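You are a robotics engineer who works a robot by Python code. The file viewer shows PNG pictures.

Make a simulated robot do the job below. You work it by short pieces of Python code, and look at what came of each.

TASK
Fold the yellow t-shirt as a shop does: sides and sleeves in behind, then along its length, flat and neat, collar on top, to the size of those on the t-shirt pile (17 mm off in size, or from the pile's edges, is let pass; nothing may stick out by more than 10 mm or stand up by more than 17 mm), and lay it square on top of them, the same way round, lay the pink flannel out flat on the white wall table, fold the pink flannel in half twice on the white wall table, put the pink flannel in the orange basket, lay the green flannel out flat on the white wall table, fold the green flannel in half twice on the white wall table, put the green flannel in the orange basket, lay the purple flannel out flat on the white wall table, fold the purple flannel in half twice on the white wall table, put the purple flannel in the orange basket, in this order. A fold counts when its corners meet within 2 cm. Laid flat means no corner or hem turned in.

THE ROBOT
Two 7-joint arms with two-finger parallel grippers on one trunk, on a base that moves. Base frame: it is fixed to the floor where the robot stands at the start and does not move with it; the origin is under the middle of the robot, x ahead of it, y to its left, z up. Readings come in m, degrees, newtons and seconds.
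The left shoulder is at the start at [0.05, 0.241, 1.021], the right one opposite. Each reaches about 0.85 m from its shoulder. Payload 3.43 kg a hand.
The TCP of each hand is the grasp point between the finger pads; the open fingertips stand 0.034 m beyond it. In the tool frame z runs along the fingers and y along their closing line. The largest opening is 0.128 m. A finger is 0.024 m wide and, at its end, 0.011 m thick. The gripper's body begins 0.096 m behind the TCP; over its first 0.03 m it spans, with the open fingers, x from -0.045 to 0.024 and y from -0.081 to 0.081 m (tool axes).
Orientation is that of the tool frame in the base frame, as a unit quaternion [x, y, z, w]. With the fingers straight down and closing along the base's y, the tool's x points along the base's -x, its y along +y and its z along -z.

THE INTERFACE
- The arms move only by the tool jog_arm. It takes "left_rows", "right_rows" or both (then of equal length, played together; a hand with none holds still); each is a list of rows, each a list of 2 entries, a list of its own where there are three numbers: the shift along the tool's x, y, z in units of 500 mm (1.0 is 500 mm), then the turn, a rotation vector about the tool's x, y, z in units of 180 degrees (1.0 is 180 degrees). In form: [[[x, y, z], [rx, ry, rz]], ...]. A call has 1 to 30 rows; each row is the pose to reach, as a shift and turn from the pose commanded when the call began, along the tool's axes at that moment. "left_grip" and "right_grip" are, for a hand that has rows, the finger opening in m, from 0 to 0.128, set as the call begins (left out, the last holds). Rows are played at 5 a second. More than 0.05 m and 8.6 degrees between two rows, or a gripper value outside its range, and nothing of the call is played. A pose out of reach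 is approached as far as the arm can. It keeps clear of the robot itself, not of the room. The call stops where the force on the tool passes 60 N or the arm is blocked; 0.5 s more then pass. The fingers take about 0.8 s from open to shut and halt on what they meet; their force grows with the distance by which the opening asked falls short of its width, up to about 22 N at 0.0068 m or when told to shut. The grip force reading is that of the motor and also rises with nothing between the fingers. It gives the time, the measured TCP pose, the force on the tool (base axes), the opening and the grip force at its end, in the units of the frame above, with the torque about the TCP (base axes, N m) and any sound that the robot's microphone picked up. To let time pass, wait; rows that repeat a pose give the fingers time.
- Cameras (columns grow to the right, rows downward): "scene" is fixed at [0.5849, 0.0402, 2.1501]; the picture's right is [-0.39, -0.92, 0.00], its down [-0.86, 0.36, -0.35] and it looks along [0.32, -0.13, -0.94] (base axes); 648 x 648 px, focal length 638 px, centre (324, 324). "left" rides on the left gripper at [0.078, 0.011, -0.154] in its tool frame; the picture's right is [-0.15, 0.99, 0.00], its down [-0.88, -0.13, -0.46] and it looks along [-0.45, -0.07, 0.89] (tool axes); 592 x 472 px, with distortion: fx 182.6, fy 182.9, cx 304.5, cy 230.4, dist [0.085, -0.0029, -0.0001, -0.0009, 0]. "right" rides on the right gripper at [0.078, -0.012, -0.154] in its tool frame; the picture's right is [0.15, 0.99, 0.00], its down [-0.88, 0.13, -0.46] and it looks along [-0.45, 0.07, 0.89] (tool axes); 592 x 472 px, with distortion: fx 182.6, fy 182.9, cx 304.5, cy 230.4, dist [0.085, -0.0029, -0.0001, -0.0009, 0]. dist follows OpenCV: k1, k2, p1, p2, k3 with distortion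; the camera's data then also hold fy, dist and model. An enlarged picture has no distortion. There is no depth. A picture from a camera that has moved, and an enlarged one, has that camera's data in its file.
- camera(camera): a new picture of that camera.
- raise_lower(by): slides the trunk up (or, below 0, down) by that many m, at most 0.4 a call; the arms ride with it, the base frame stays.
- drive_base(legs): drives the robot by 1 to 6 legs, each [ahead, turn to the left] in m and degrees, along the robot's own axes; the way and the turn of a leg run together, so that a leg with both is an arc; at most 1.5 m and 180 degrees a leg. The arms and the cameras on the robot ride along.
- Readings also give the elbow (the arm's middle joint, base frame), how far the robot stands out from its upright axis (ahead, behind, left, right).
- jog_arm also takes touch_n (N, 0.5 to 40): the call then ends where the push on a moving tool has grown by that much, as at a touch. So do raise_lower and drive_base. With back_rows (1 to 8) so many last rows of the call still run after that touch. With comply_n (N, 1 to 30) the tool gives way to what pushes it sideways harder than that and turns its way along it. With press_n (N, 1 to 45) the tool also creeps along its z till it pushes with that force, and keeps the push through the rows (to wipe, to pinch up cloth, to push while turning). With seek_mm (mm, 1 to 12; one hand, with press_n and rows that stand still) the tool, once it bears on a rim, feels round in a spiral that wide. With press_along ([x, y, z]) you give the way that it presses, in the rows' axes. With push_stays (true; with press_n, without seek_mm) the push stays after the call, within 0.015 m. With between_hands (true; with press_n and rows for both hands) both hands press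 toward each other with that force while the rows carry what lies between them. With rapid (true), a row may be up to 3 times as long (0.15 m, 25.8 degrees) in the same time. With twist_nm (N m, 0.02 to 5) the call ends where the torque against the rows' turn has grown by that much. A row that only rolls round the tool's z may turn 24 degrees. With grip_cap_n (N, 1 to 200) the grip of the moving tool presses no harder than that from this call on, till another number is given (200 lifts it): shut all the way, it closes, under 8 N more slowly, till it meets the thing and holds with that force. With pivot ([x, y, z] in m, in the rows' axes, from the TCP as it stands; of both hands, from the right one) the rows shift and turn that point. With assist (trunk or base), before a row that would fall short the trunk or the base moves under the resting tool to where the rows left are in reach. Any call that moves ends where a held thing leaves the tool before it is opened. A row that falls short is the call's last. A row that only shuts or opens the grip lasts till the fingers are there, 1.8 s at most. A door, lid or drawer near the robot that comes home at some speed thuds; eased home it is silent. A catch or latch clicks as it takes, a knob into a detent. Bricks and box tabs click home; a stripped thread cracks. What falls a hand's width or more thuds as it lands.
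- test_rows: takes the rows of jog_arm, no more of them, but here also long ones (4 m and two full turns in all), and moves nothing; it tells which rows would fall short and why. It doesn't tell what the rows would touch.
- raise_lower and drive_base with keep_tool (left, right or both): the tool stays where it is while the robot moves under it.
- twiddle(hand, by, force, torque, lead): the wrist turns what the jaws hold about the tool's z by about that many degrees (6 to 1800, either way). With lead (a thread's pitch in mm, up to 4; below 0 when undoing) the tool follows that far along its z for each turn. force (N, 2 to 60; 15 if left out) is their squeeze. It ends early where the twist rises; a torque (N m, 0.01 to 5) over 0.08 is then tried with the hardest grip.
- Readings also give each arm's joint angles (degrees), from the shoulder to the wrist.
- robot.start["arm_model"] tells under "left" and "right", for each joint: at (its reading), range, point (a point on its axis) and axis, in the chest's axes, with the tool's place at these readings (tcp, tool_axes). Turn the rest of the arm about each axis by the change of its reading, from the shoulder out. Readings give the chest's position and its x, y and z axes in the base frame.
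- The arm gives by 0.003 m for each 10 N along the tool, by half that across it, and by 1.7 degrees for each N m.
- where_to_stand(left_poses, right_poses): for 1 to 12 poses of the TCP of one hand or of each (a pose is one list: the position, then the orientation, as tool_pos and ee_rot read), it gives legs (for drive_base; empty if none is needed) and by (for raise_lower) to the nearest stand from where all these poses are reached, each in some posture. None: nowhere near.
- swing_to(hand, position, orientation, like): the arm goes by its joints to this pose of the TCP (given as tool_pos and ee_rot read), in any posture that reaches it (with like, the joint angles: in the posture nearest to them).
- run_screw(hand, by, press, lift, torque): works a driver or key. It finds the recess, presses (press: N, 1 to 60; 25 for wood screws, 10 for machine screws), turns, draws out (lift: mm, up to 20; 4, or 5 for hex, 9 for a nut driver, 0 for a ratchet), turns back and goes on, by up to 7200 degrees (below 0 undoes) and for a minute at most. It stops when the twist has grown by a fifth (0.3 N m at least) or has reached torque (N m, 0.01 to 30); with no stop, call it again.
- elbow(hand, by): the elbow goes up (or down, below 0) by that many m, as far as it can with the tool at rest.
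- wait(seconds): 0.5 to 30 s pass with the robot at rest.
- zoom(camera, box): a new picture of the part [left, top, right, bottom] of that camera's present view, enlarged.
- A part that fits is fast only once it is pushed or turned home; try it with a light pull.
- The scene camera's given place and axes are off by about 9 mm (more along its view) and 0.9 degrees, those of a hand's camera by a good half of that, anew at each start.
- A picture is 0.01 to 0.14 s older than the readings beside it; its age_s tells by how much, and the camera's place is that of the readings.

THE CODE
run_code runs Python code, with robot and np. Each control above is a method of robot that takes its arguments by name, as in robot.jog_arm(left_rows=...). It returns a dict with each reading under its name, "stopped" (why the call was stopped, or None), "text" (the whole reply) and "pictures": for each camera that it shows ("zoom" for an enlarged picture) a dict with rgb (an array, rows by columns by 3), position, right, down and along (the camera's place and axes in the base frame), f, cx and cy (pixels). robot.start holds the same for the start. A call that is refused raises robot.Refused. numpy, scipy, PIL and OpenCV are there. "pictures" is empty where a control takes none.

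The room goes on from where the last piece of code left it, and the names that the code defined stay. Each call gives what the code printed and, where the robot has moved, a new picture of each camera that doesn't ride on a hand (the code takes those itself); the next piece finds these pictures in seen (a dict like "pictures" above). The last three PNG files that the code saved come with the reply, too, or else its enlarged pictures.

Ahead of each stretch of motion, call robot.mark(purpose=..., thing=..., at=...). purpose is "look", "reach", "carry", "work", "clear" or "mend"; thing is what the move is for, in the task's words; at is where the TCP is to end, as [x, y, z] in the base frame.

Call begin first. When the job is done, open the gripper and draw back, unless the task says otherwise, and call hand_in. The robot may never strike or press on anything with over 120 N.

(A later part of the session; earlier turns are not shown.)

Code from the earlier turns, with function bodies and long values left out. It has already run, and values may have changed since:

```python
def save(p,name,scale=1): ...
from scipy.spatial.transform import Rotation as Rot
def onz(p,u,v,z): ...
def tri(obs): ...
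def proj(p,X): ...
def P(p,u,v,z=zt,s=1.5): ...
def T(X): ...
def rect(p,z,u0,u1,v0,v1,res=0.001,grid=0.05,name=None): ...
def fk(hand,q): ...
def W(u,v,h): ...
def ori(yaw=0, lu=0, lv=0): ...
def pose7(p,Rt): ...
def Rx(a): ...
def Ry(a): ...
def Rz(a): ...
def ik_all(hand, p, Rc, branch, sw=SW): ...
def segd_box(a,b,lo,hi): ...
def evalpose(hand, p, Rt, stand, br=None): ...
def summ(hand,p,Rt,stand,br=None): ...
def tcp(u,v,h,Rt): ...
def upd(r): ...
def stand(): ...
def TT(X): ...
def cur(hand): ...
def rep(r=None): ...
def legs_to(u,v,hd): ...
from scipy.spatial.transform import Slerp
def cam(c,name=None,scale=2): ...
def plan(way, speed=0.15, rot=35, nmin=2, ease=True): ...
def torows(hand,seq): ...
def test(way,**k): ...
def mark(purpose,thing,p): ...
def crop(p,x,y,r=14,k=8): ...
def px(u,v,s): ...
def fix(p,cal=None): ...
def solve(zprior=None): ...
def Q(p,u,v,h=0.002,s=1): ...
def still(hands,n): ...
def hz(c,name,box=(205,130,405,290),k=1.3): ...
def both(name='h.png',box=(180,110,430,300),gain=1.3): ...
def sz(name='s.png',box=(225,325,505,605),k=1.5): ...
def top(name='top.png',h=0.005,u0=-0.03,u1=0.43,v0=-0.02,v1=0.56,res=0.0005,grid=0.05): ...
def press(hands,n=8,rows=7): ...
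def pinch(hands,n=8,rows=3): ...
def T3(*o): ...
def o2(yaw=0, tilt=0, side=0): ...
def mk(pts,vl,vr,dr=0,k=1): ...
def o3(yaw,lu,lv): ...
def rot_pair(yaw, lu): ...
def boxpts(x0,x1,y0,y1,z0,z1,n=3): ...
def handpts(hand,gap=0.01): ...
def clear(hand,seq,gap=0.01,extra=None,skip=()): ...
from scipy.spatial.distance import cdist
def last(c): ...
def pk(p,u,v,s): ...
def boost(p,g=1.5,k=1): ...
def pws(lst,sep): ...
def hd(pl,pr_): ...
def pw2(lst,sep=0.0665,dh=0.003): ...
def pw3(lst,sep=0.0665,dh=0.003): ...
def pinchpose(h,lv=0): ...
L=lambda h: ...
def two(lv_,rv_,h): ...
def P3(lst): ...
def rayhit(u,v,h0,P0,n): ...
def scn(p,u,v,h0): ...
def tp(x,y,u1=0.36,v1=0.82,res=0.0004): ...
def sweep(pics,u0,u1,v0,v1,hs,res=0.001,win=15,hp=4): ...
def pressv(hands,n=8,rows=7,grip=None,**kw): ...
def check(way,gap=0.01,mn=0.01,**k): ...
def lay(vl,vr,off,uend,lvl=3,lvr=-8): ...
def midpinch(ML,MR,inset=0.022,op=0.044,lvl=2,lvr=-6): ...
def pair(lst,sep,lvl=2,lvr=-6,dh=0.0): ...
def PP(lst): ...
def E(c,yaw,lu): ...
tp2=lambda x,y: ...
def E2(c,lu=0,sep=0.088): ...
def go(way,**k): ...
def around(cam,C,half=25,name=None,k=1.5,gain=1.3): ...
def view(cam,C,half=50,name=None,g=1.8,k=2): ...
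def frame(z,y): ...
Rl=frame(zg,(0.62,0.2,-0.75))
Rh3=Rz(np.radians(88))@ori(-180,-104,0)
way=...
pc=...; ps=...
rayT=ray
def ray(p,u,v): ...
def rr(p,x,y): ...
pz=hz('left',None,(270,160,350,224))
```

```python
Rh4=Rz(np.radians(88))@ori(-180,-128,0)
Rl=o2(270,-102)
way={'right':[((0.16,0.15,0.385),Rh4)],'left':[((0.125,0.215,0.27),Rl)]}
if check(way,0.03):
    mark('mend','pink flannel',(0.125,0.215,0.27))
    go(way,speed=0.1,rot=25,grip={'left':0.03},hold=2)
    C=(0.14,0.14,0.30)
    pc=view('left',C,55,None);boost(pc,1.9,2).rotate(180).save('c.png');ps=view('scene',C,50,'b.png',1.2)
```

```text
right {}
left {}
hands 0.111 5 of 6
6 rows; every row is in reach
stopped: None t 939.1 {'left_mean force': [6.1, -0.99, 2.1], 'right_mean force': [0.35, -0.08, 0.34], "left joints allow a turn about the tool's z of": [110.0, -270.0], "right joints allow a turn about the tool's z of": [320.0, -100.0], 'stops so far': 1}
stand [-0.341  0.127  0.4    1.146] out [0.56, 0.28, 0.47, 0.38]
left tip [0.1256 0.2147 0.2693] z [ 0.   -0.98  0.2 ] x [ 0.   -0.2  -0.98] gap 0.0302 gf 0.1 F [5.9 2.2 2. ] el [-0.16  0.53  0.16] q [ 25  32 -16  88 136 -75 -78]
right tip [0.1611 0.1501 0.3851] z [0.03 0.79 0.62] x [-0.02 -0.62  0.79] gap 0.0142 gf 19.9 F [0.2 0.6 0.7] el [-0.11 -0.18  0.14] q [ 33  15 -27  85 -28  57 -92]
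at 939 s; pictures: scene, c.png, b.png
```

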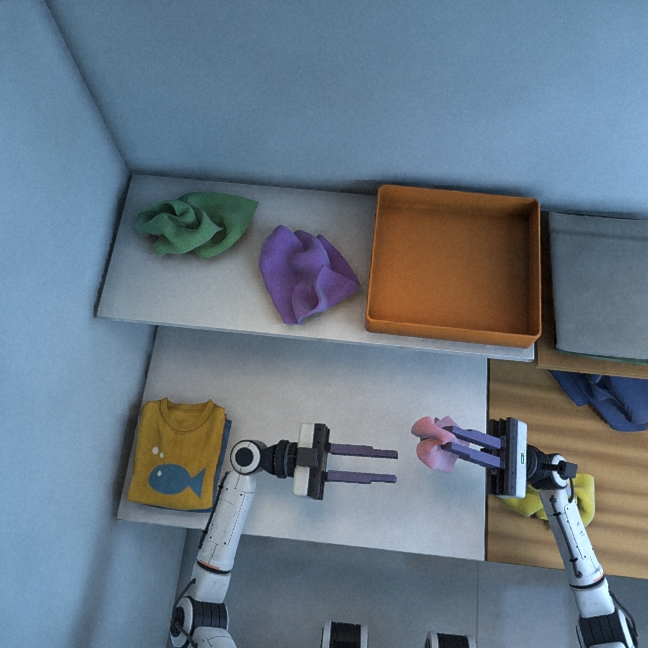

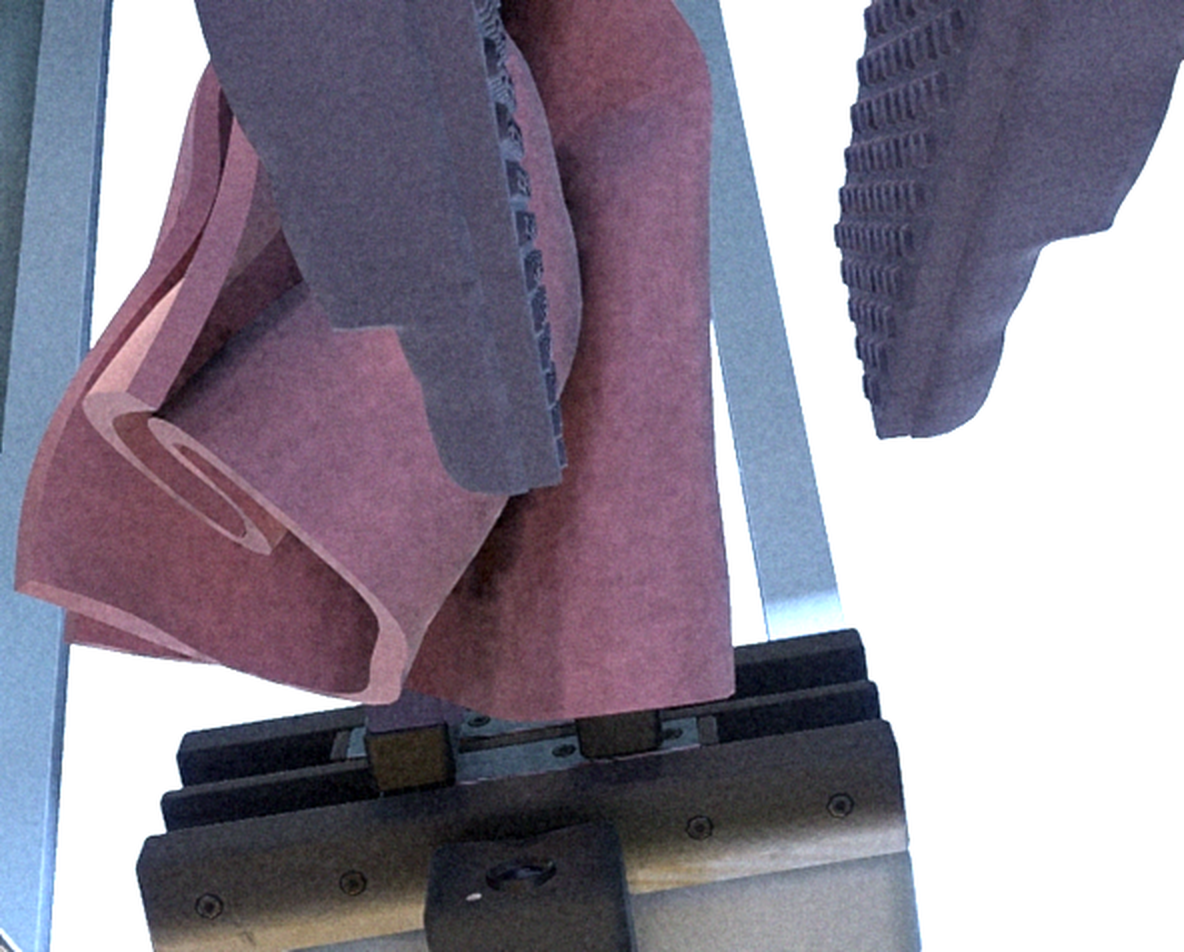

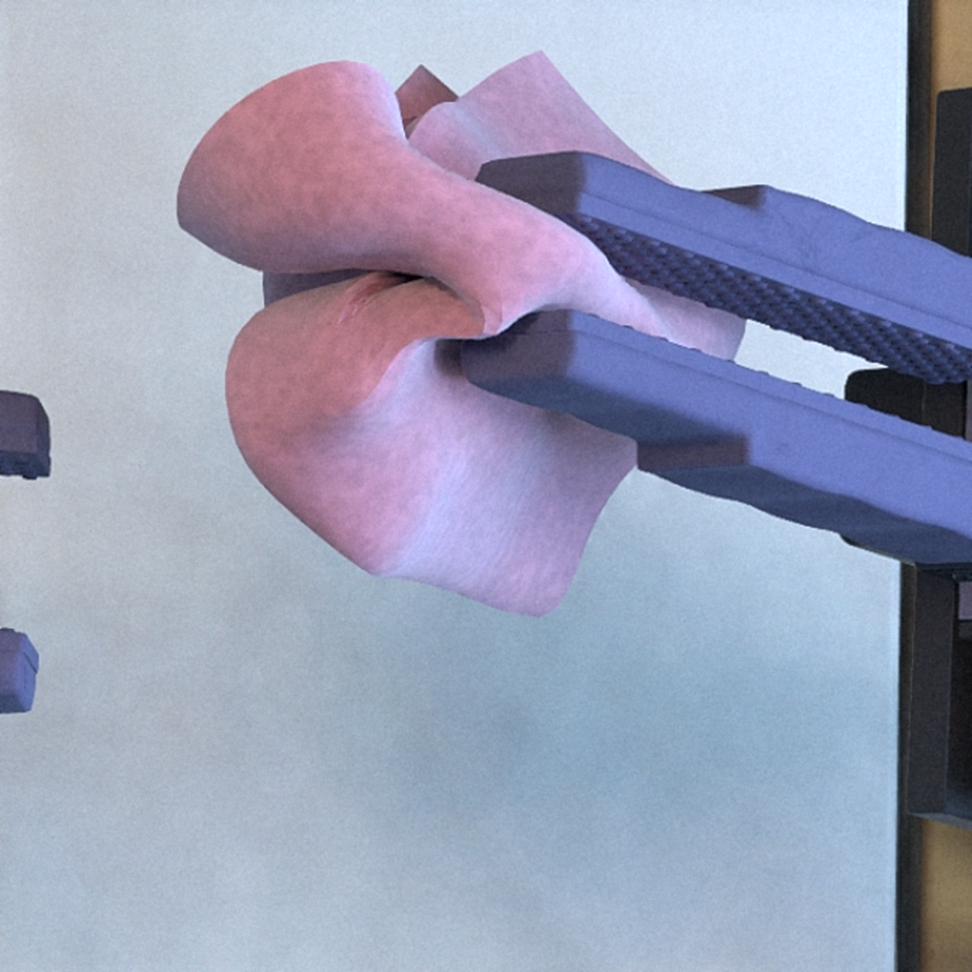

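```python
print('end',T3(pk(ps,535,615,1.5),rr(pc,733,695)),T3(pk(ps,500,608,1.5),rr(pc,733,695)))
print('bend',T3(pk(ps,372,575,1.5),rr(pc,710,75)))
print('bottom fold end',T3(pk(ps,262,290,1.5),rr(pc,392,700)))
o,d=rayT(pc,1183-733,951-695,2)
for v in(0.11,0.12,0.13,0.14,0.15): print(np.round(o+d*(v-o[1])/d[1],3))
o,d=rayT(pc,1183-565,951-720,2)
for v in(0.11,0.12,0.13,0.14,0.15): print(' b',np.round(o+d*(v-o[1])/d[1],3))
```

```text
end (array([0.1236, 0.1271, 0.2705]), [0.0013, 0.0013]) (array([0.1242, 0.1329, 0.268 ]), [0.0016, 0.0016])
bend (array([0.115 , 0.1674, 0.347 ]), [0.0013, 0.0013])
bottom fold end (array([0.1715, 0.175 , 0.2566]), [0.0091, 0.0091])
[0.121 0.11  0.278]
[0.122 0.12  0.273]
[0.122 0.13  0.269]
[0.123 0.14  0.265]
[0.124 0.15  0.26 ]
 b [0.146 0.11  0.278]
 b [0.146 0.12  0.273]
 b [0.145 0.13  0.269]
 b [0.145 0.14  0.264]
 b [0.145 0.15  0.26 ]
at 939 s; pictures: none, as the robot has not moved
```

```python
fd=np.array([-0.09,0.43,0.9]);zg=np.array([0.52,-0.75,0.41]);Rl=frame(zg,np.cross(zg,-fd) if np.cross(zg,-fd)[0]>0 else np.cross(zg,fd));print(Rl.round(2));zg=Rl[:,2]
G=np.array([0.121,0.139,0.287])+0.017*zg
way={'left':[(G-0.06*zg,Rl),(G,Rl)]}
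if check(way,0.04):
    mark('mend','pink flannel',G)
    go(way,speed=[0.1,0.05],grip={'left':0.04},hold=1)
    pc=hz('left',None,(245,150,365,246));boost(pc,1.9,2).rotate(180).save('c.png');ps=view('scene',(0.14,0.14,0.30),50,'b.png',1.2)
```

```text
[[ 0.09  0.85  0.52]
 [-0.43  0.5  -0.75]
 [-0.9  -0.16  0.41]]
left {}
hands 0.033 9 of 10
10 rows; every row is in reach
stopped: None t 942.2 {"left joints allow a turn about the tool's z of": [100.0, -290.0], 'stops so far': 1}
stand [-0.341  0.127  0.4    1.145] out [0.56, 0.28, 0.4, 0.38]
left tip [0.1303 0.127  0.2951] z [ 0.52 -0.75  0.41] x [ 0.09 -0.43 -0.9 ] gap 0.0401 gf 0.1 F [ 3.7  1.2 -0.3] el [-0.26  0.46  0.09] q [  2  18 -22 118 121 -24 -81]
right tip [0.1603 0.1499 0.3852] z [0.03 0.79 0.62] x [-0.02 -0.62  0.79] gap 0.0142 gf 20.6 F [0.1 0.7 1.4] el [-0.11 -0.18  0.14] q [ 32  15 -27  85 -28  57 -92]
at 942 s; pictures: scene, c.png, b.png
```

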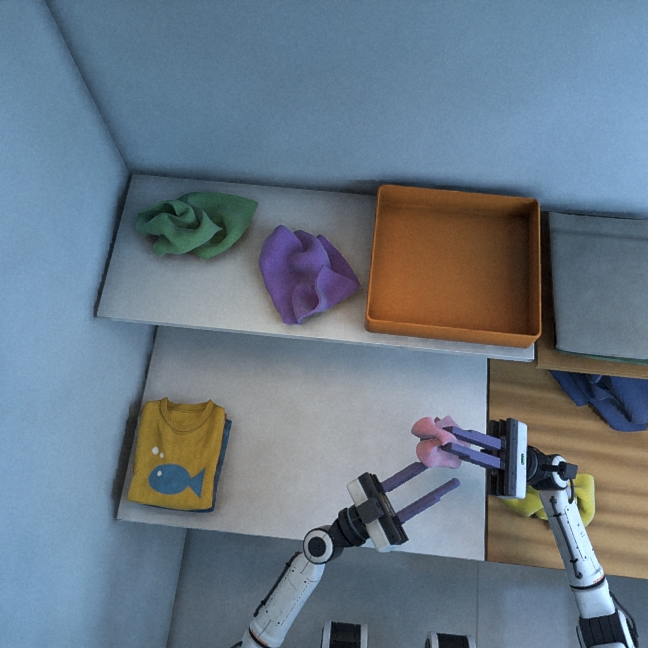

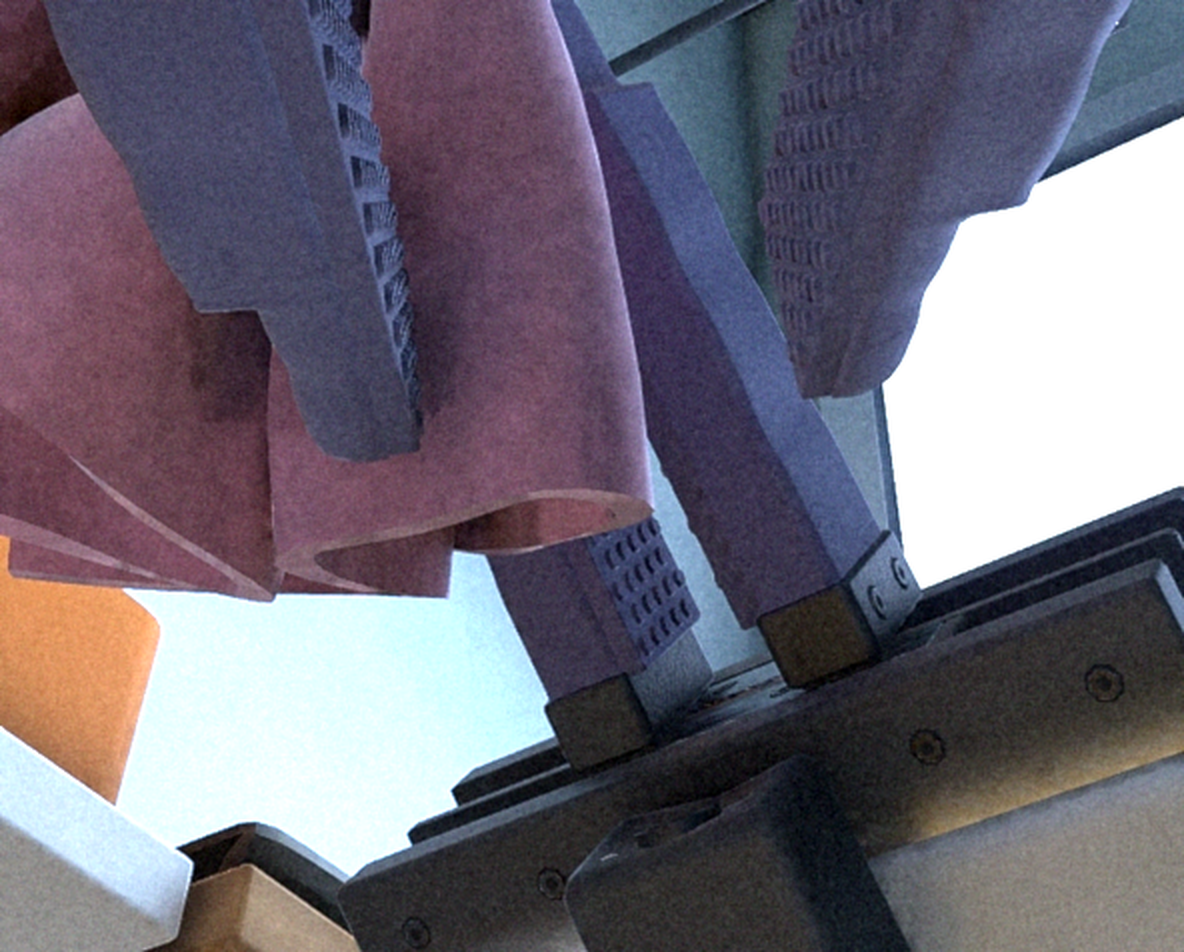

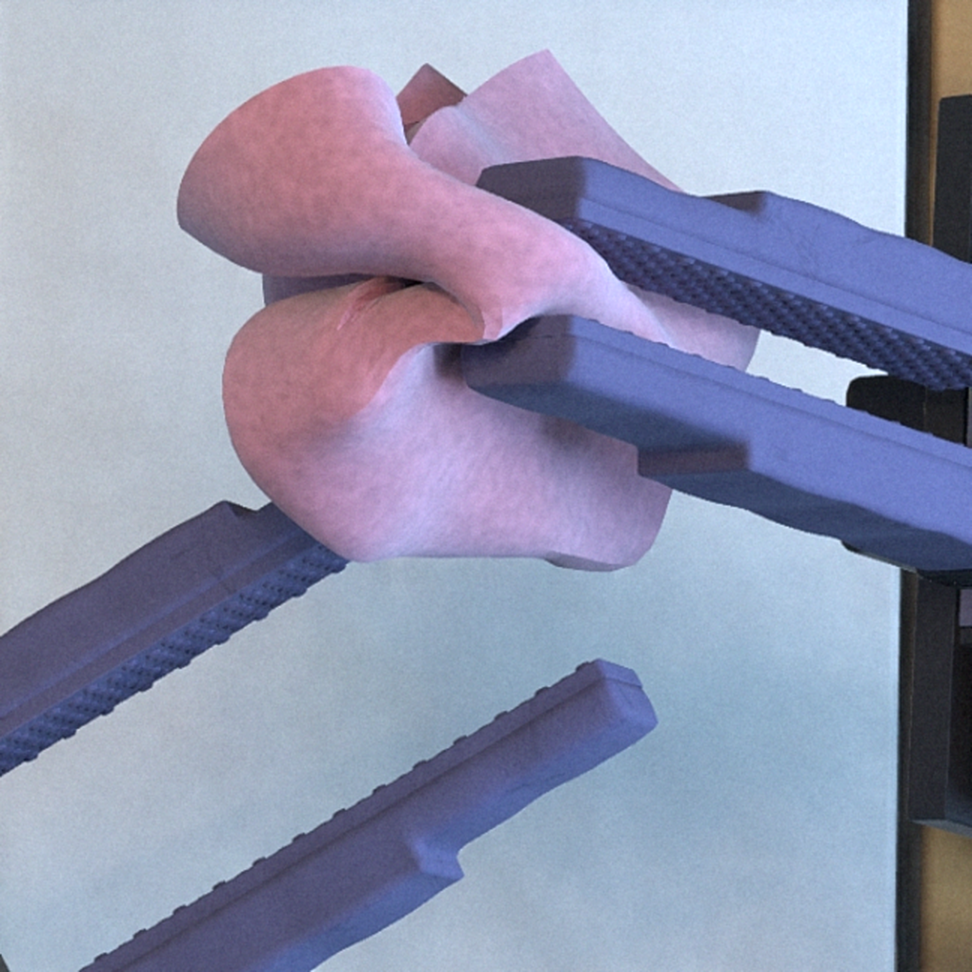

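```python
P0=np.array([0.123,0.135,0.28]);M=Rz(np.radians(-50));sh=np.array([0.01,0.03,0])
pr_,Rr_=cur('right');pl0,Rl0=cur('left')
def rotp(a,f):
    M=Rz(np.radians(a));return (P0+M@(pr_-P0)+f*sh,M@Rr_)
fd2=M@fd;zg=np.array([0.74,-0.61,0.28]);Rl=frame(zg,np.cross(fd2,zg));print(Rl.round(2));zg=Rl[:,2]
E0=P0+sh+M@(np.array([0.121,0.139,0.287])-P0);print(E0)
way={'right':[rotp(-3,0.1),rotp(-50,1)],'left':[(pl0-0.04*Rl0[:,2],Rl0),(E0-0.022*zg,Rl)]}
if check(way,0.04):
    mark('mend','pink flannel',E0)
    go(way,speed=0.1,rot=30,hold=2)
    pc=hz('left',None,(245,150,365,246));boost(pc,1.9,2).rotate(180).save('c.png');ps=view('scene',E0+[0.01,0,0.02],50,'b.png',1.2)
```

```text
[[-0.09  0.67  0.74]
 [-0.51  0.61 -0.61]
 [-0.86 -0.43  0.28]]
[0.1348 0.1691 0.287 ]
right {}
left {}
hands 0.017 10 of 11
11 rows; every row is in reach
*** NOT OK
at 942 s; pictures: scene
```

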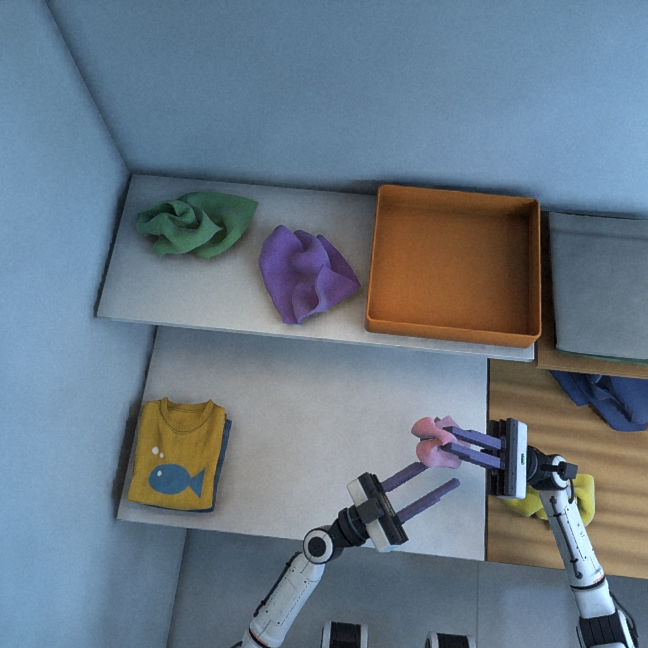

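```python
def hdist(L,R_,gl=0.04,gr=0.015):
    XL=np.vstack(list(handpts('left',gl).values()));XR=np.vstack(list(handpts('right',gr).values()))
    return cdist(L[0]+XL@L[1].T,R_[0]+XR@R_[1].T).min()
for a in(-25,-32,-40):
  for dp in(0,10,18):
    ax=Rr_[:,1]*np.sign(Rr_[0,1]);Mp=Rot.from_rotvec(-np.radians(dp)*ax).as_matrix()
    M=Rz(np.radians(a));Rr2=M@Mp@Rr_;pr2=P0+sh+M@(pr_-P0)
    E0=pr2+M@Mp@(np.array([0.121,0.139,0.287])-pr_);fd2=M@Mp@fd
    zg=np.array([0.62,-0.78,0]);zg=zg-fd2*(zg@fd2)+0.1*fd2;Rl=frame(zg,np.cross(fd2,zg))
    print(a,dp,np.round(Rr2[:,2],2),np.round(Rl[:,2],2),round(hdist((E0+0.017*Rl[:,2],Rl),(pr2,Rr2)),3))
```

```text
-25 0 [0.36 0.7  0.62] [ 0.68 -0.64  0.35] 0.028
-25 10 [0.4  0.79 0.47] [ 0.73 -0.57  0.37] 0.028
-25 18 [0.43 0.84 0.34] [ 0.78 -0.5   0.37] 0.028
-32 0 [0.44 0.65 0.62] [ 0.69 -0.66  0.3 ] 0.028
-32 10 [0.49 0.73 0.47] [ 0.73 -0.6   0.31] 0.028
-32 18 [0.53 0.78 0.34] [ 0.78 -0.55  0.31] 0.029
-40 0 [0.53 0.58 0.62] [ 0.69 -0.68  0.25] 0.03
-40 10 [0.59 0.66 0.47] [ 0.73 -0.64  0.25] 0.03
-40 18 [0.63 0.7  0.34] [ 0.76 -0.61  0.23] 0.031
at 942 s; pictures: none, as the robot has not moved
```

```python
M=Rz(np.radians(-40));fd2=M@fd;zg=np.array([0.71,-0.66,0.26]);Rl=frame(zg,np.cross(fd2,zg));zg=Rl[:,2]
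E0=P0+sh+M@(np.array([0.121,0.139,0.287])-P0);print(E0)
way={'right':[rotp(-3,0.1),rotp(-40,1)],'left':[(pl0-0.04*Rl0[:,2],Rl0),(E0-0.016*zg,Rl)]}
if check(way,0.04):
    mark('mend','pink flannel',E0)
    go(way,speed=0.1,rot=30,hold=2)
    pc=hz('left',None,(245,150,365,246));boost(pc,1.9,2).rotate(180).save('c.png');ps=view('scene',E0+[0.01,0,0.02],50,'b.png',1.2)
```

```text
[0.134  0.1693 0.287 ]
right {}
left {}
hands 0.028 8 of 9
9 rows; every row is in reach
stopped: None t 945.0 {'left_mean force': [3.4, -1.55, 0.83], 'right_mean force': [-0.37, 1.39, 1.73], "left joints allow a turn about the tool's z of": [140.0, -270.0], "right joints allow a turn about the tool's z of": [360.0, -50.0], 'stops so far': 1}
stand [-0.341  0.127  0.4    1.145] out [0.53, 0.28, 0.51, 0.32]
left tip [0.122  0.1798 0.2826] z [ 0.71 -0.66  0.27] x [-0.11 -0.48 -0.87] gap 0.0401 gf 0.1 F [4.2 0.6 0.5] el [-0.27  0.57  0.15] q [  1  42 -30 132 124   5 -63]
right tip [0.1711 0.1529 0.3846] z [0.53 0.59 0.62] x [-0.41 -0.46  0.79] gap 0.0133 gf 18.4 F [-0.4  0.3  0.8] el [-0.21 -0.13  0.09] q [  12    6  -24  112  -45   18 -113]
at 945 s; pictures: scene, c.png, b.png
```

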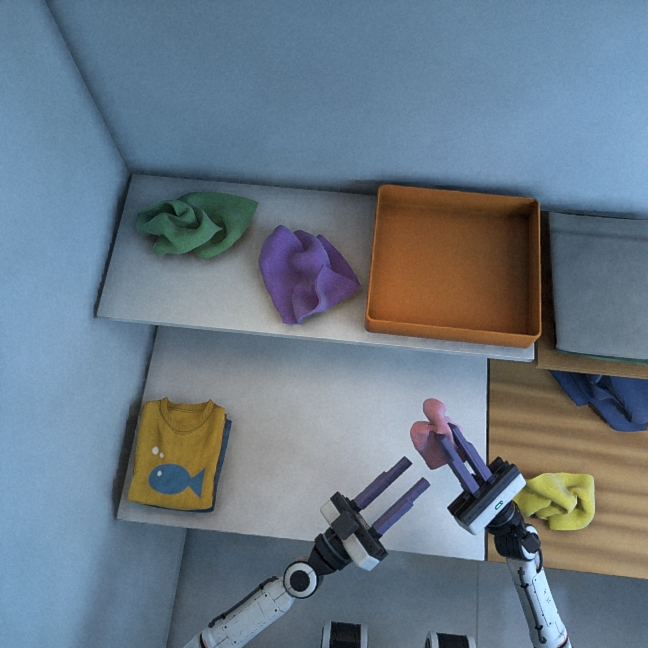

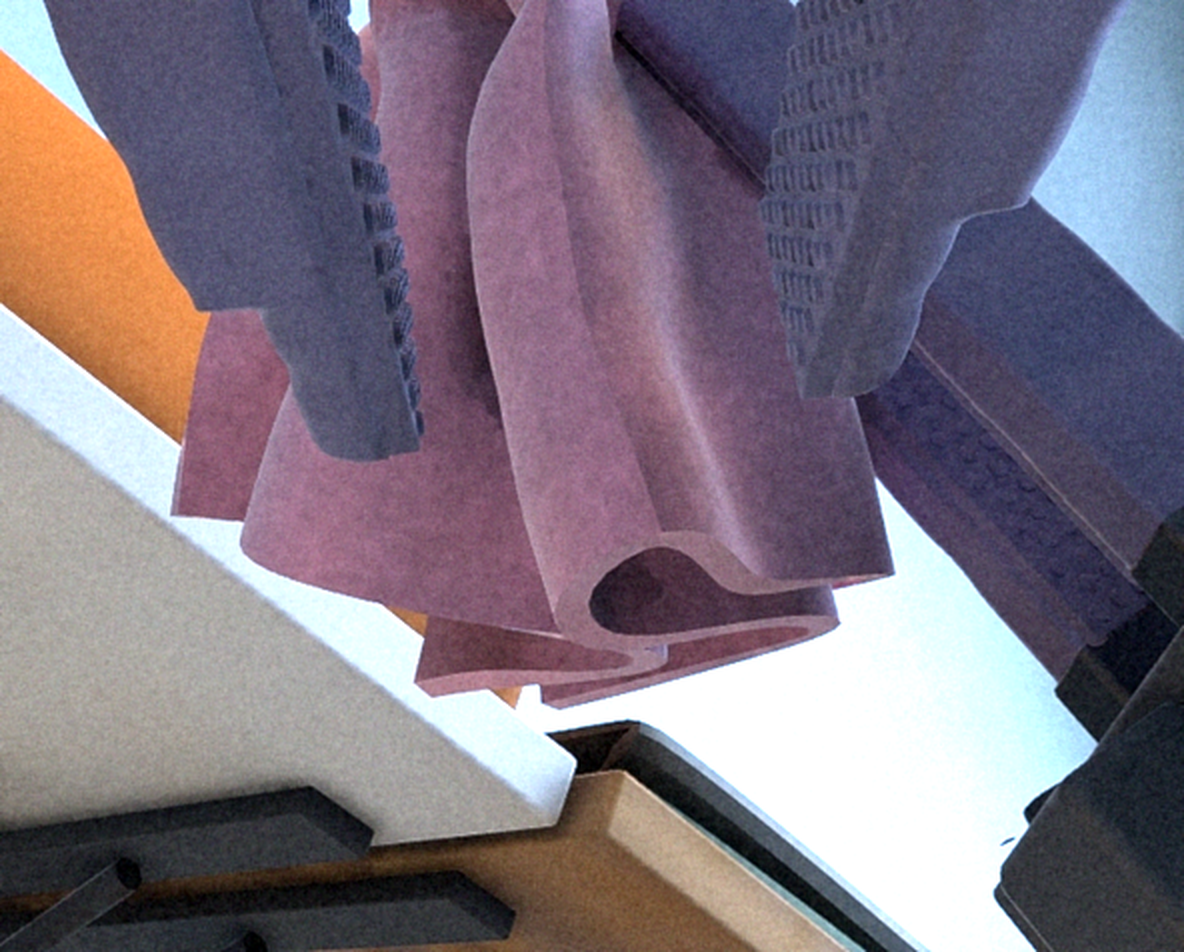

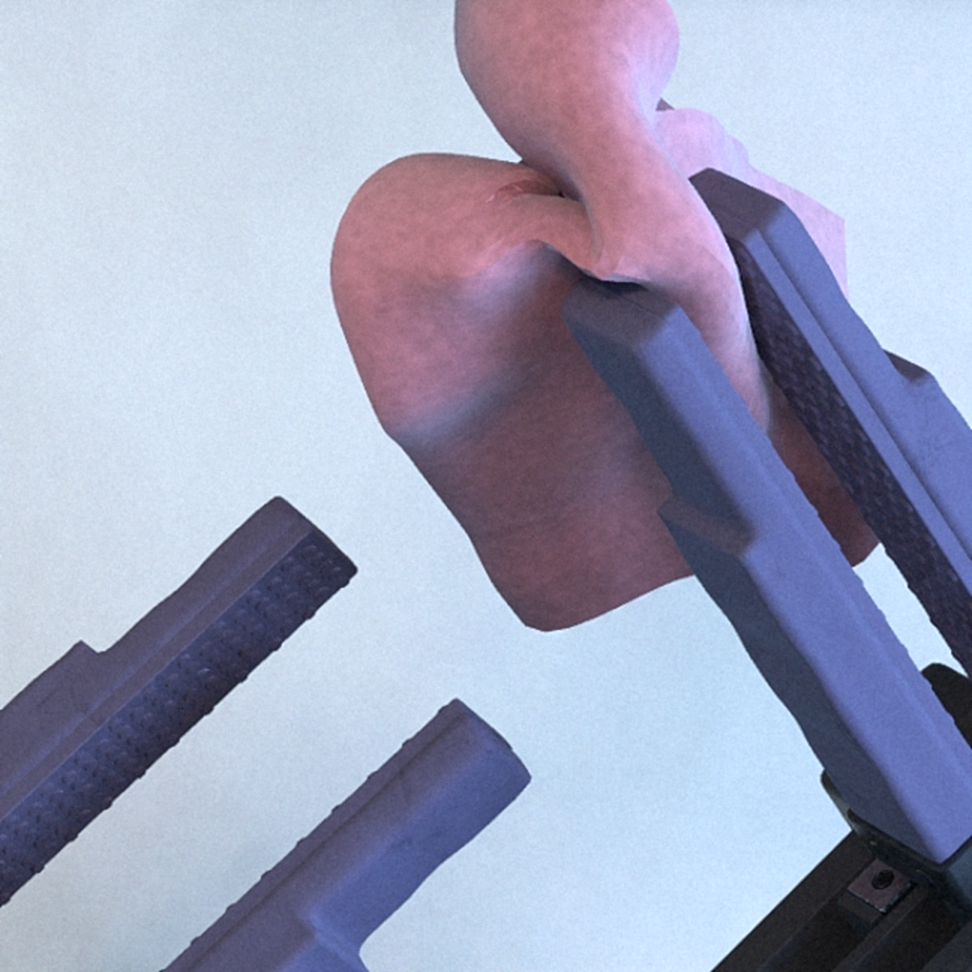

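```python
pl0,Rl0=cur('left')
G=pl0+0.037*Rl0[:,2]+0.002*Rl0[:,1]
go({'left':[(G,Rl0)]},speed=0.05,quiet=True)
pc=hz('left',None,(245,150,365,246));boost(pc,1.9,2).rotate(180).save('a.png')
r=upd(robot.jog_arm(**still(['left'],2),left_grip=0.0));rep(r)
pc=hz('left',None,(245,150,365,246));boost(pc,1.9,2).rotate(180).save('c.png')
```

```text
stopped: None t 947.6 {'left_mean force': [3.45, -0.56, -0.42], 'right_mean force': [-0.21, 2.49, 1.16], "left joints allow a turn about the tool's z of": [140.0, -270.0], 'stops so far': 1}
stand [-0.341  0.127  0.4    1.145] out [0.53, 0.28, 0.51, 0.32]
left tip [0.15   0.1559 0.2913] z [ 0.71 -0.66  0.27] x [-0.12 -0.48 -0.87] gap 0.0054 gf 21.8 F [ 3.6  1.2 -0.3] el [-0.22  0.57  0.16] q [ 14  41 -41 128 128  12 -64]
right tip [0.1712 0.1528 0.3845] z [0.53 0.59 0.62] x [-0.41 -0.46  0.79] gap 0.0133 gf 17.8 F [-1.   1.8  1.1] el [-0.21 -0.13  0.09] q [  12    6  -24  112  -45   18 -113]
at 948 s; pictures: scene, a.png, c.png
```

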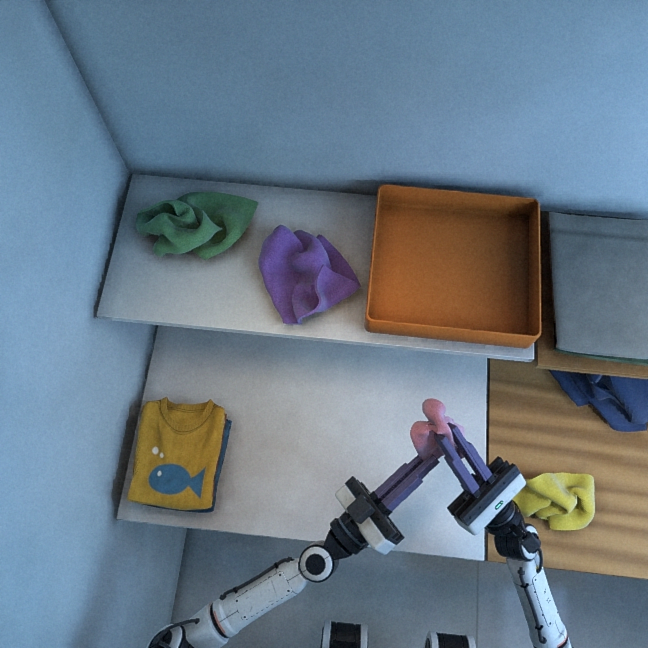

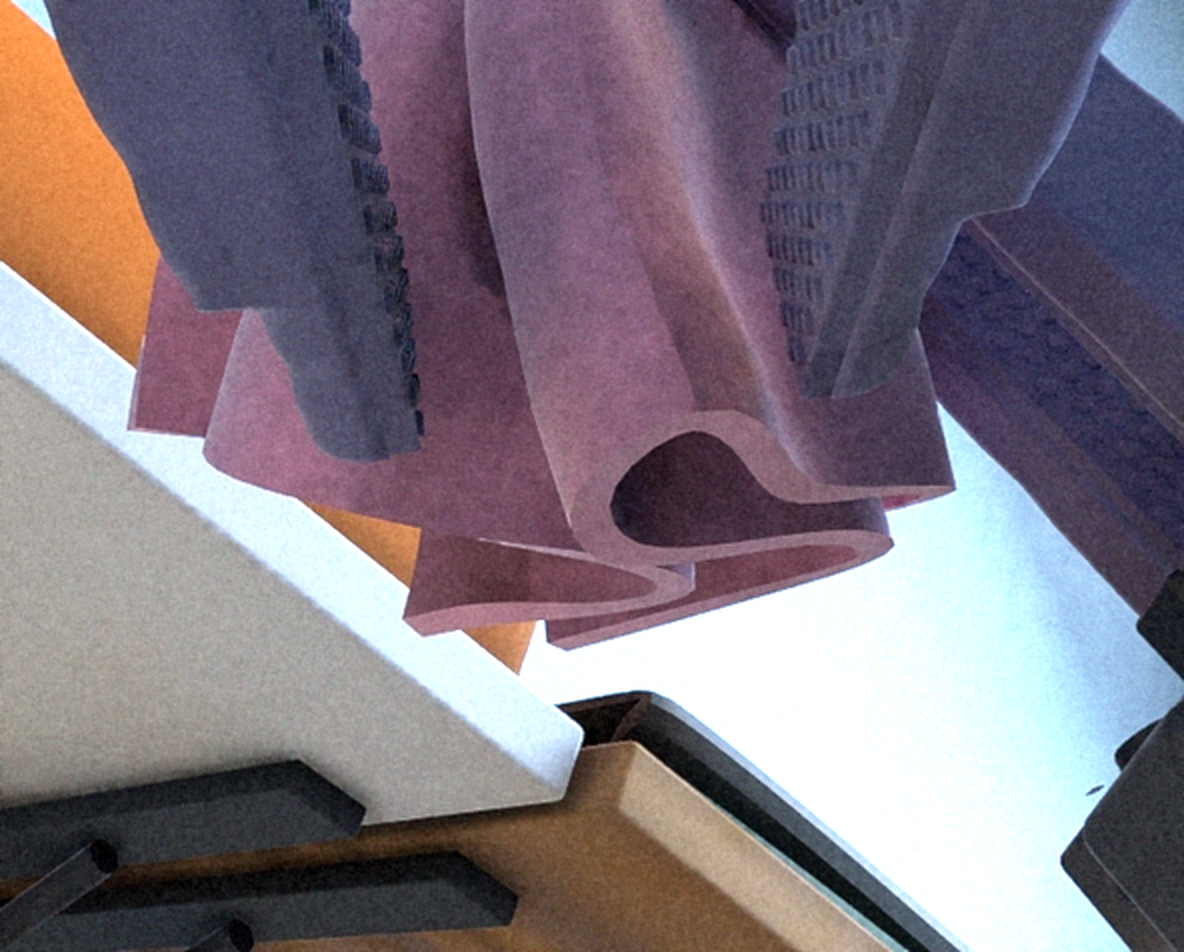

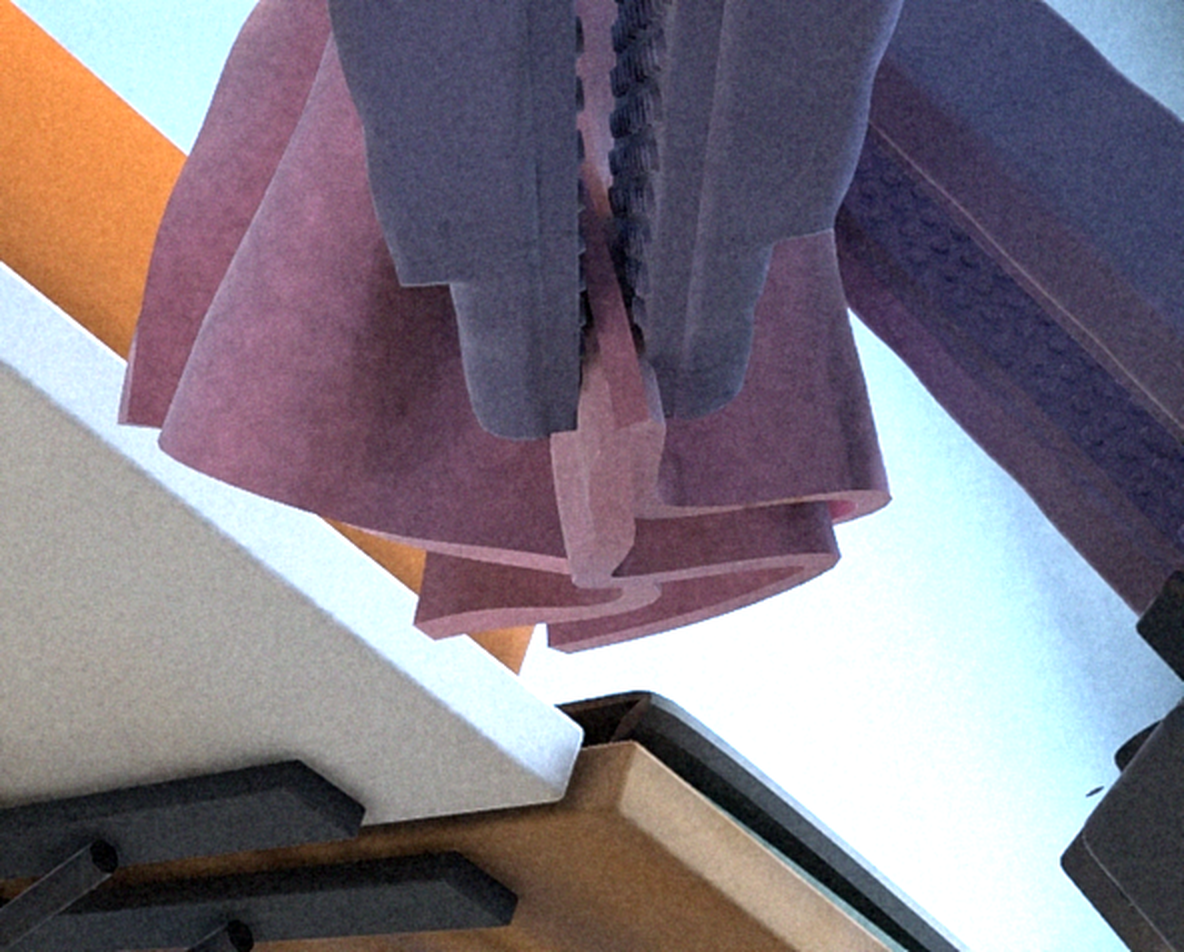

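```python
pr_,Rr_=cur('right');pl0,Rl0=cur('left')
Rhang=ori(270,-22,-12)
mark('mend','pink flannel',(0.10,0.27,0.33))
w1={'right':[(pr_-0.01*Rr_[:,2]+[0,0,0.004],Rr_),(pr_+np.array([-0.035,-0.075,0.0]),Rr_)]}
way={'right':w1['right']+[((0.10,0.04,0.27),Rz(np.radians(60))@ori(-180,-100,0)),((0.09,0.06,0.17),o2(-90,75))],
     'left':[(pl0,Rl0),(pl0+[0,0.03,0.01],Rl0),((0.12,0.25,0.32),Slerp([0,1],Rot.from_matrix([Rl0,Rhang]))(0.55).as_matrix()),((0.10,0.27,0.33),Rhang)]}
if check(way,0.04):
    go(way,speed=[0.02,0.12,0.15,0.15],rot=40,grip={'right':0.04},hold=3)
    C=(0.10,0.25,0.19)
    pa=view('right',C,110,'a.png',1.5);ps=view('scene',C,70,'b.png',1.2);pc=view('left',C,70,'c.png',1.3)
```

```text
right {}
left {}
hands 0.04 0 of 24
24 rows; left hand would fall short: row 10, 11, 12, 13, 14, 15, 16, 17, 18, 19, 20, 21, 22, 23, 24 (row 10: joint 3, 5 at its end (1 is at the shoulder); short by 0.005 m and 3.0 degrees; another posture of the arm reaches the last pose; with assist the robot looks for a place from which the rows are in reach)
*** NOT OK
at 948 s; pictures: scene
```

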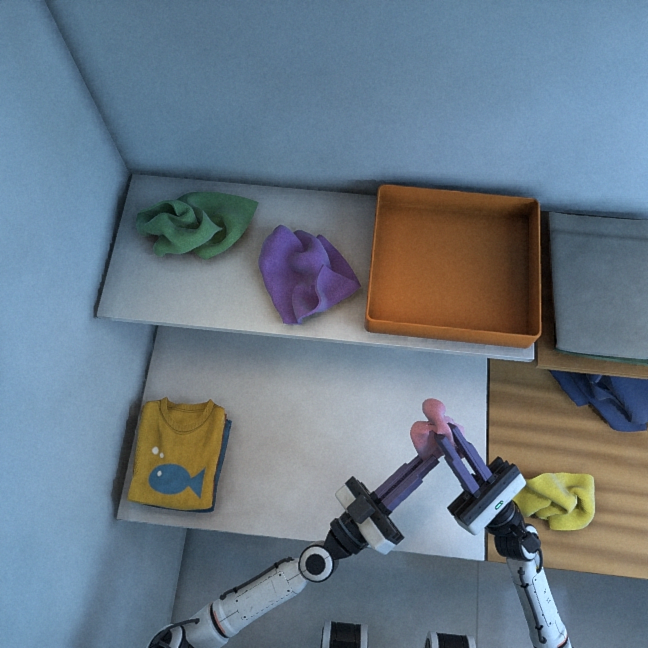

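```python
way={'right':w1['right']+[((0.115,0.05,0.33),Rz(np.radians(55))@ori(-180,-115,0)),((0.10,0.04,0.25),Rz(np.radians(70))@ori(-180,-95,0)),((0.09,0.06,0.17),o2(-90,75))],
     'left':[(pl0,Rl0),(pl0+[-0.003,0.01,0.0],Rz(np.radians(-8))@Rl0),((0.13,0.19,0.30),o2(285,-95)),((0.11,0.24,0.32),o2(275,-45)),((0.10,0.27,0.33),Rhang)]}
if check(way,0.04):
    go(way,speed=[0.02,0.12,0.15,0.15,0.15],rot=42,grip={'right':0.04},hold=3)
    C=(0.10,0.25,0.19)
    pa=view('right',C,110,'a.png',1.5);ps=view('scene',C,70,'b.png',1.2);pc=view('left',C,70,'c.png',1.3)
```

```text
right {}
left {}
hands 0.04 0 of 26
26 rows; every row is in reach
stopped: None t 954.1 {'left_mean force': [1.33, 0.93, 0.67], 'right_mean force': [0.08, 0.77, 0.7], "left joints allow a turn about the tool's z of": [160.0, -180.0], "right joints allow a turn about the tool's z of": [300.0, -110.0], 'stops so far': 1}
stand [-0.341  0.127  0.4    1.145] out [0.49, 0.28, 0.43, 0.55]
left tip [0.1003 0.2706 0.3314] z [ 0.37  0.21 -0.91] x [-0.07  0.98  0.2 ] gap 0.0052 gf 22.1 F [0.8 1.2 0.3] el [-0.04  0.5   0.52] q [ 117   29  -84  110   95 -109   -9]
right tip [0.0896 0.0603 0.1708] z [ 0.    0.97 -0.26] x [0.   0.26 0.97] gap 0.0403 gf 0.1 F [-0.6  1.5  1.1] el [-0.17 -0.35  0.23] q [ 31  52 -39 102 -52  60 -75]
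at 958 s; pictures: scene, a.png, b.png, c.png
```

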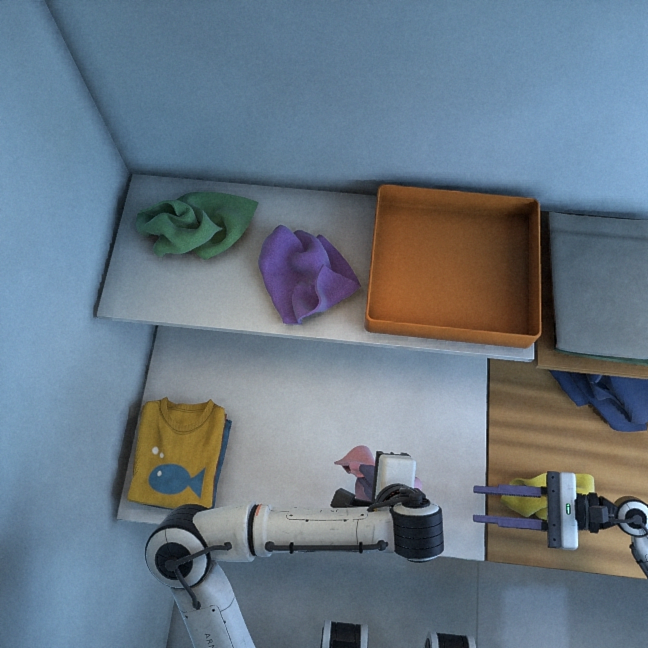

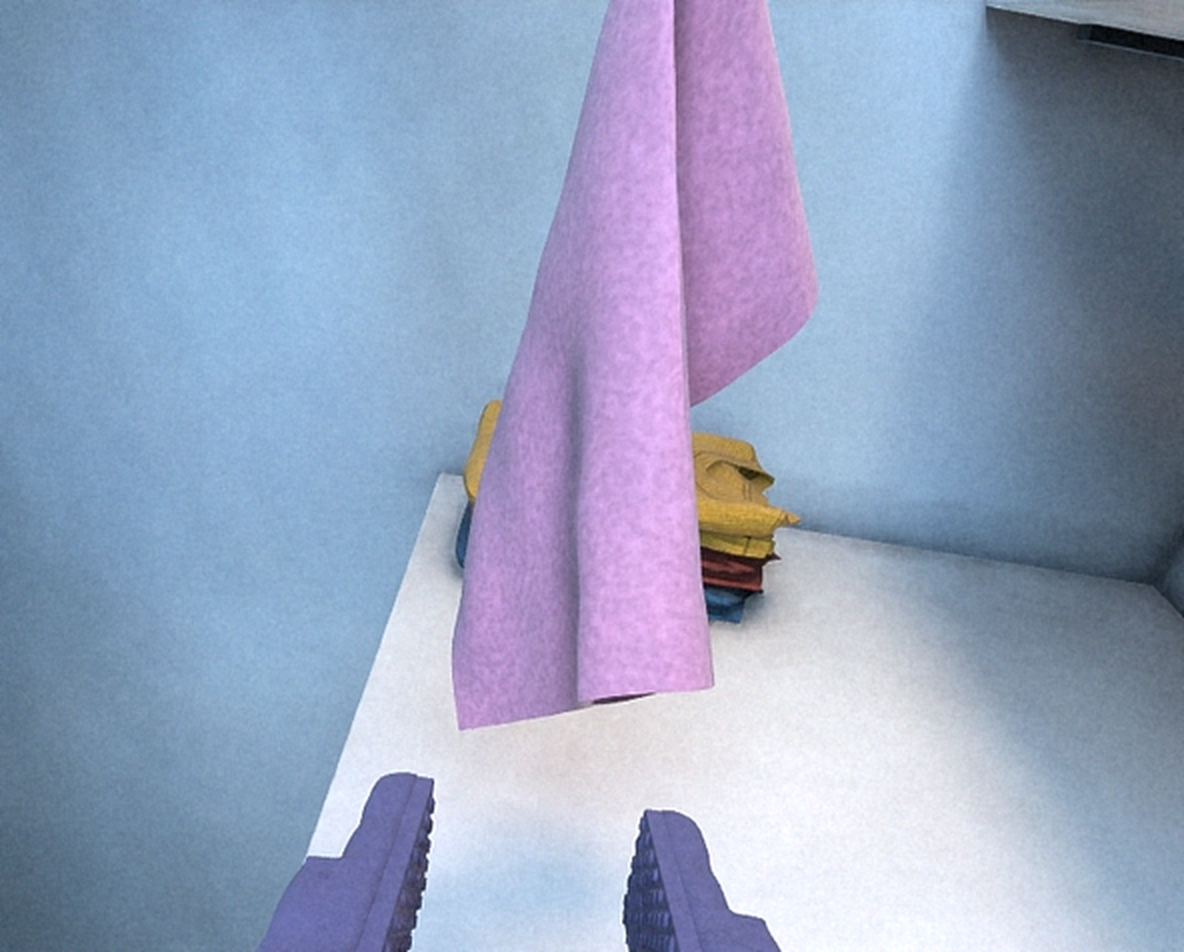

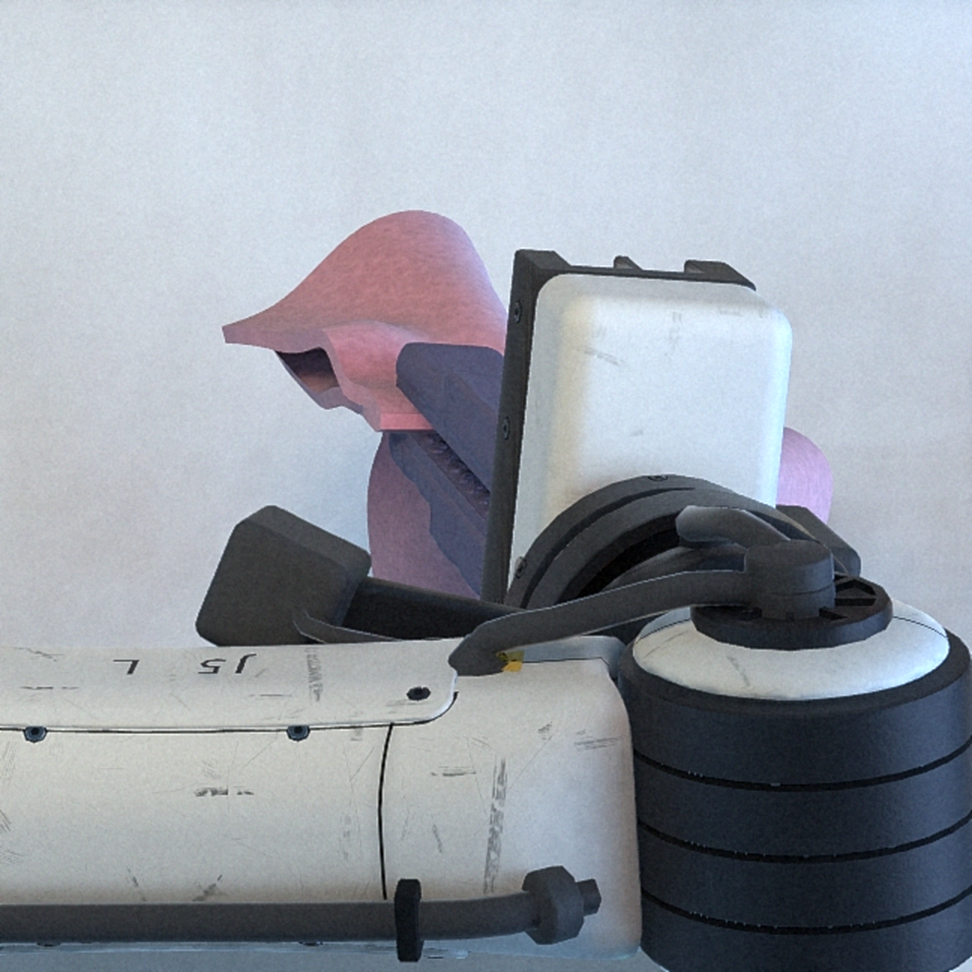

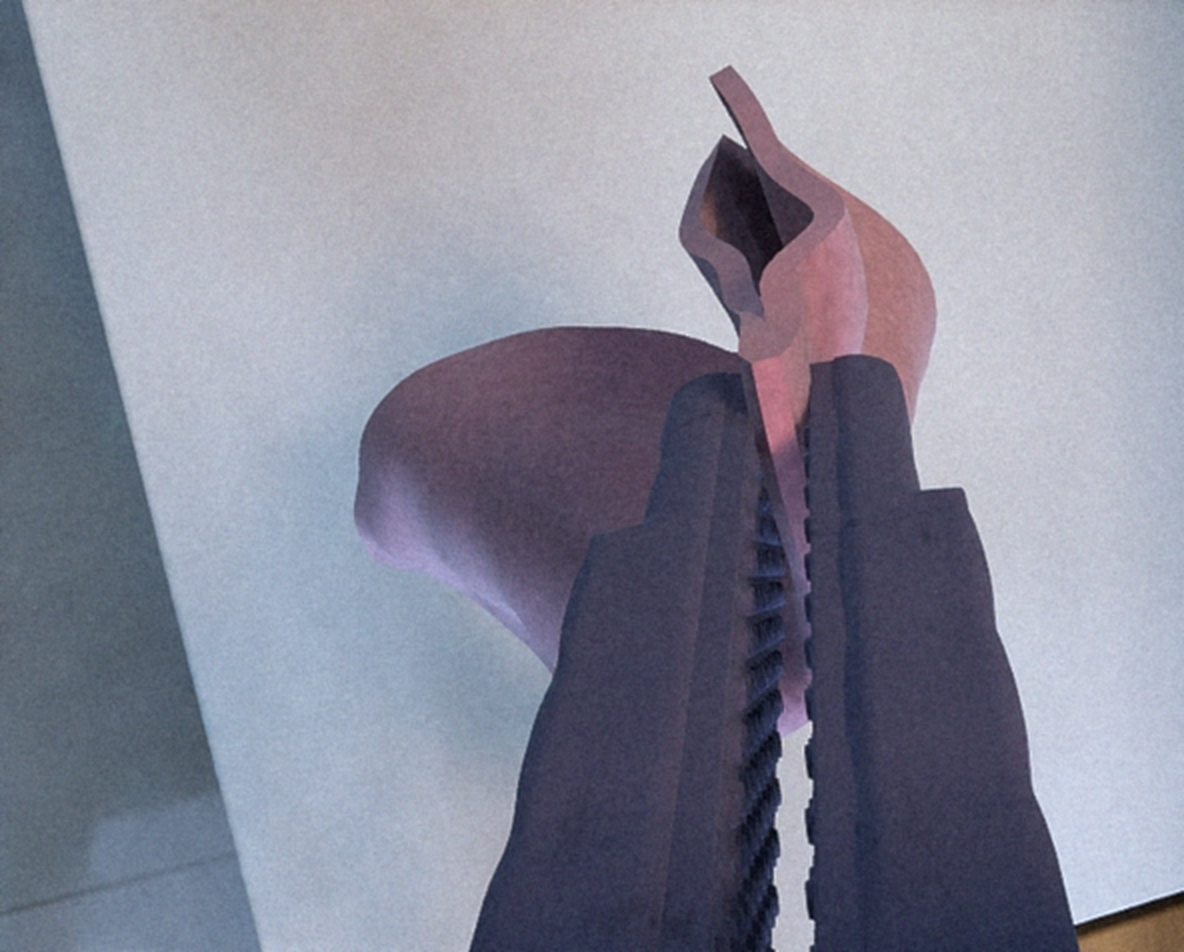

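```python
pa0=pa
pz=view('right',(0.09,0.24,0.10),32,'a.png',1.7)
print(TT(pa['position']))
for nm,q in(('end',(713,686)),('bend',(580,705)),('far corner',(460,728))):
    o,d=rayT(pa,*q,2);print(nm,[np.round(o+d*(v-o[1])/d[1],3) for v in(0.19,0.22,0.25,0.28)])
print(Q(ps,831,470,0.12,1.5),Q(ps,790,428,0.12,1.5))
```

```text
[ 0.0784 -0.1003  0.2939]
end [array([0.144, 0.19 , 0.146]), array([0.15, 0.22, 0.13]), array([0.157, 0.25 , 0.115]), array([0.163, 0.28 , 0.1  ])]
bend [array([0.103, 0.19 , 0.132]), array([0.106, 0.22 , 0.116]), array([0.108, 0.25 , 0.099]), array([0.11 , 0.28 , 0.082])]
far corner [array([0.066, 0.19 , 0.118]), array([0.064, 0.22 , 0.099]), array([0.063, 0.25 , 0.081]), array([0.061, 0.28 , 0.063])]
[0.1253 0.1515 0.12  ] [0.1357 0.1636 0.12  ]
at 958 s; pictures: a.png
```

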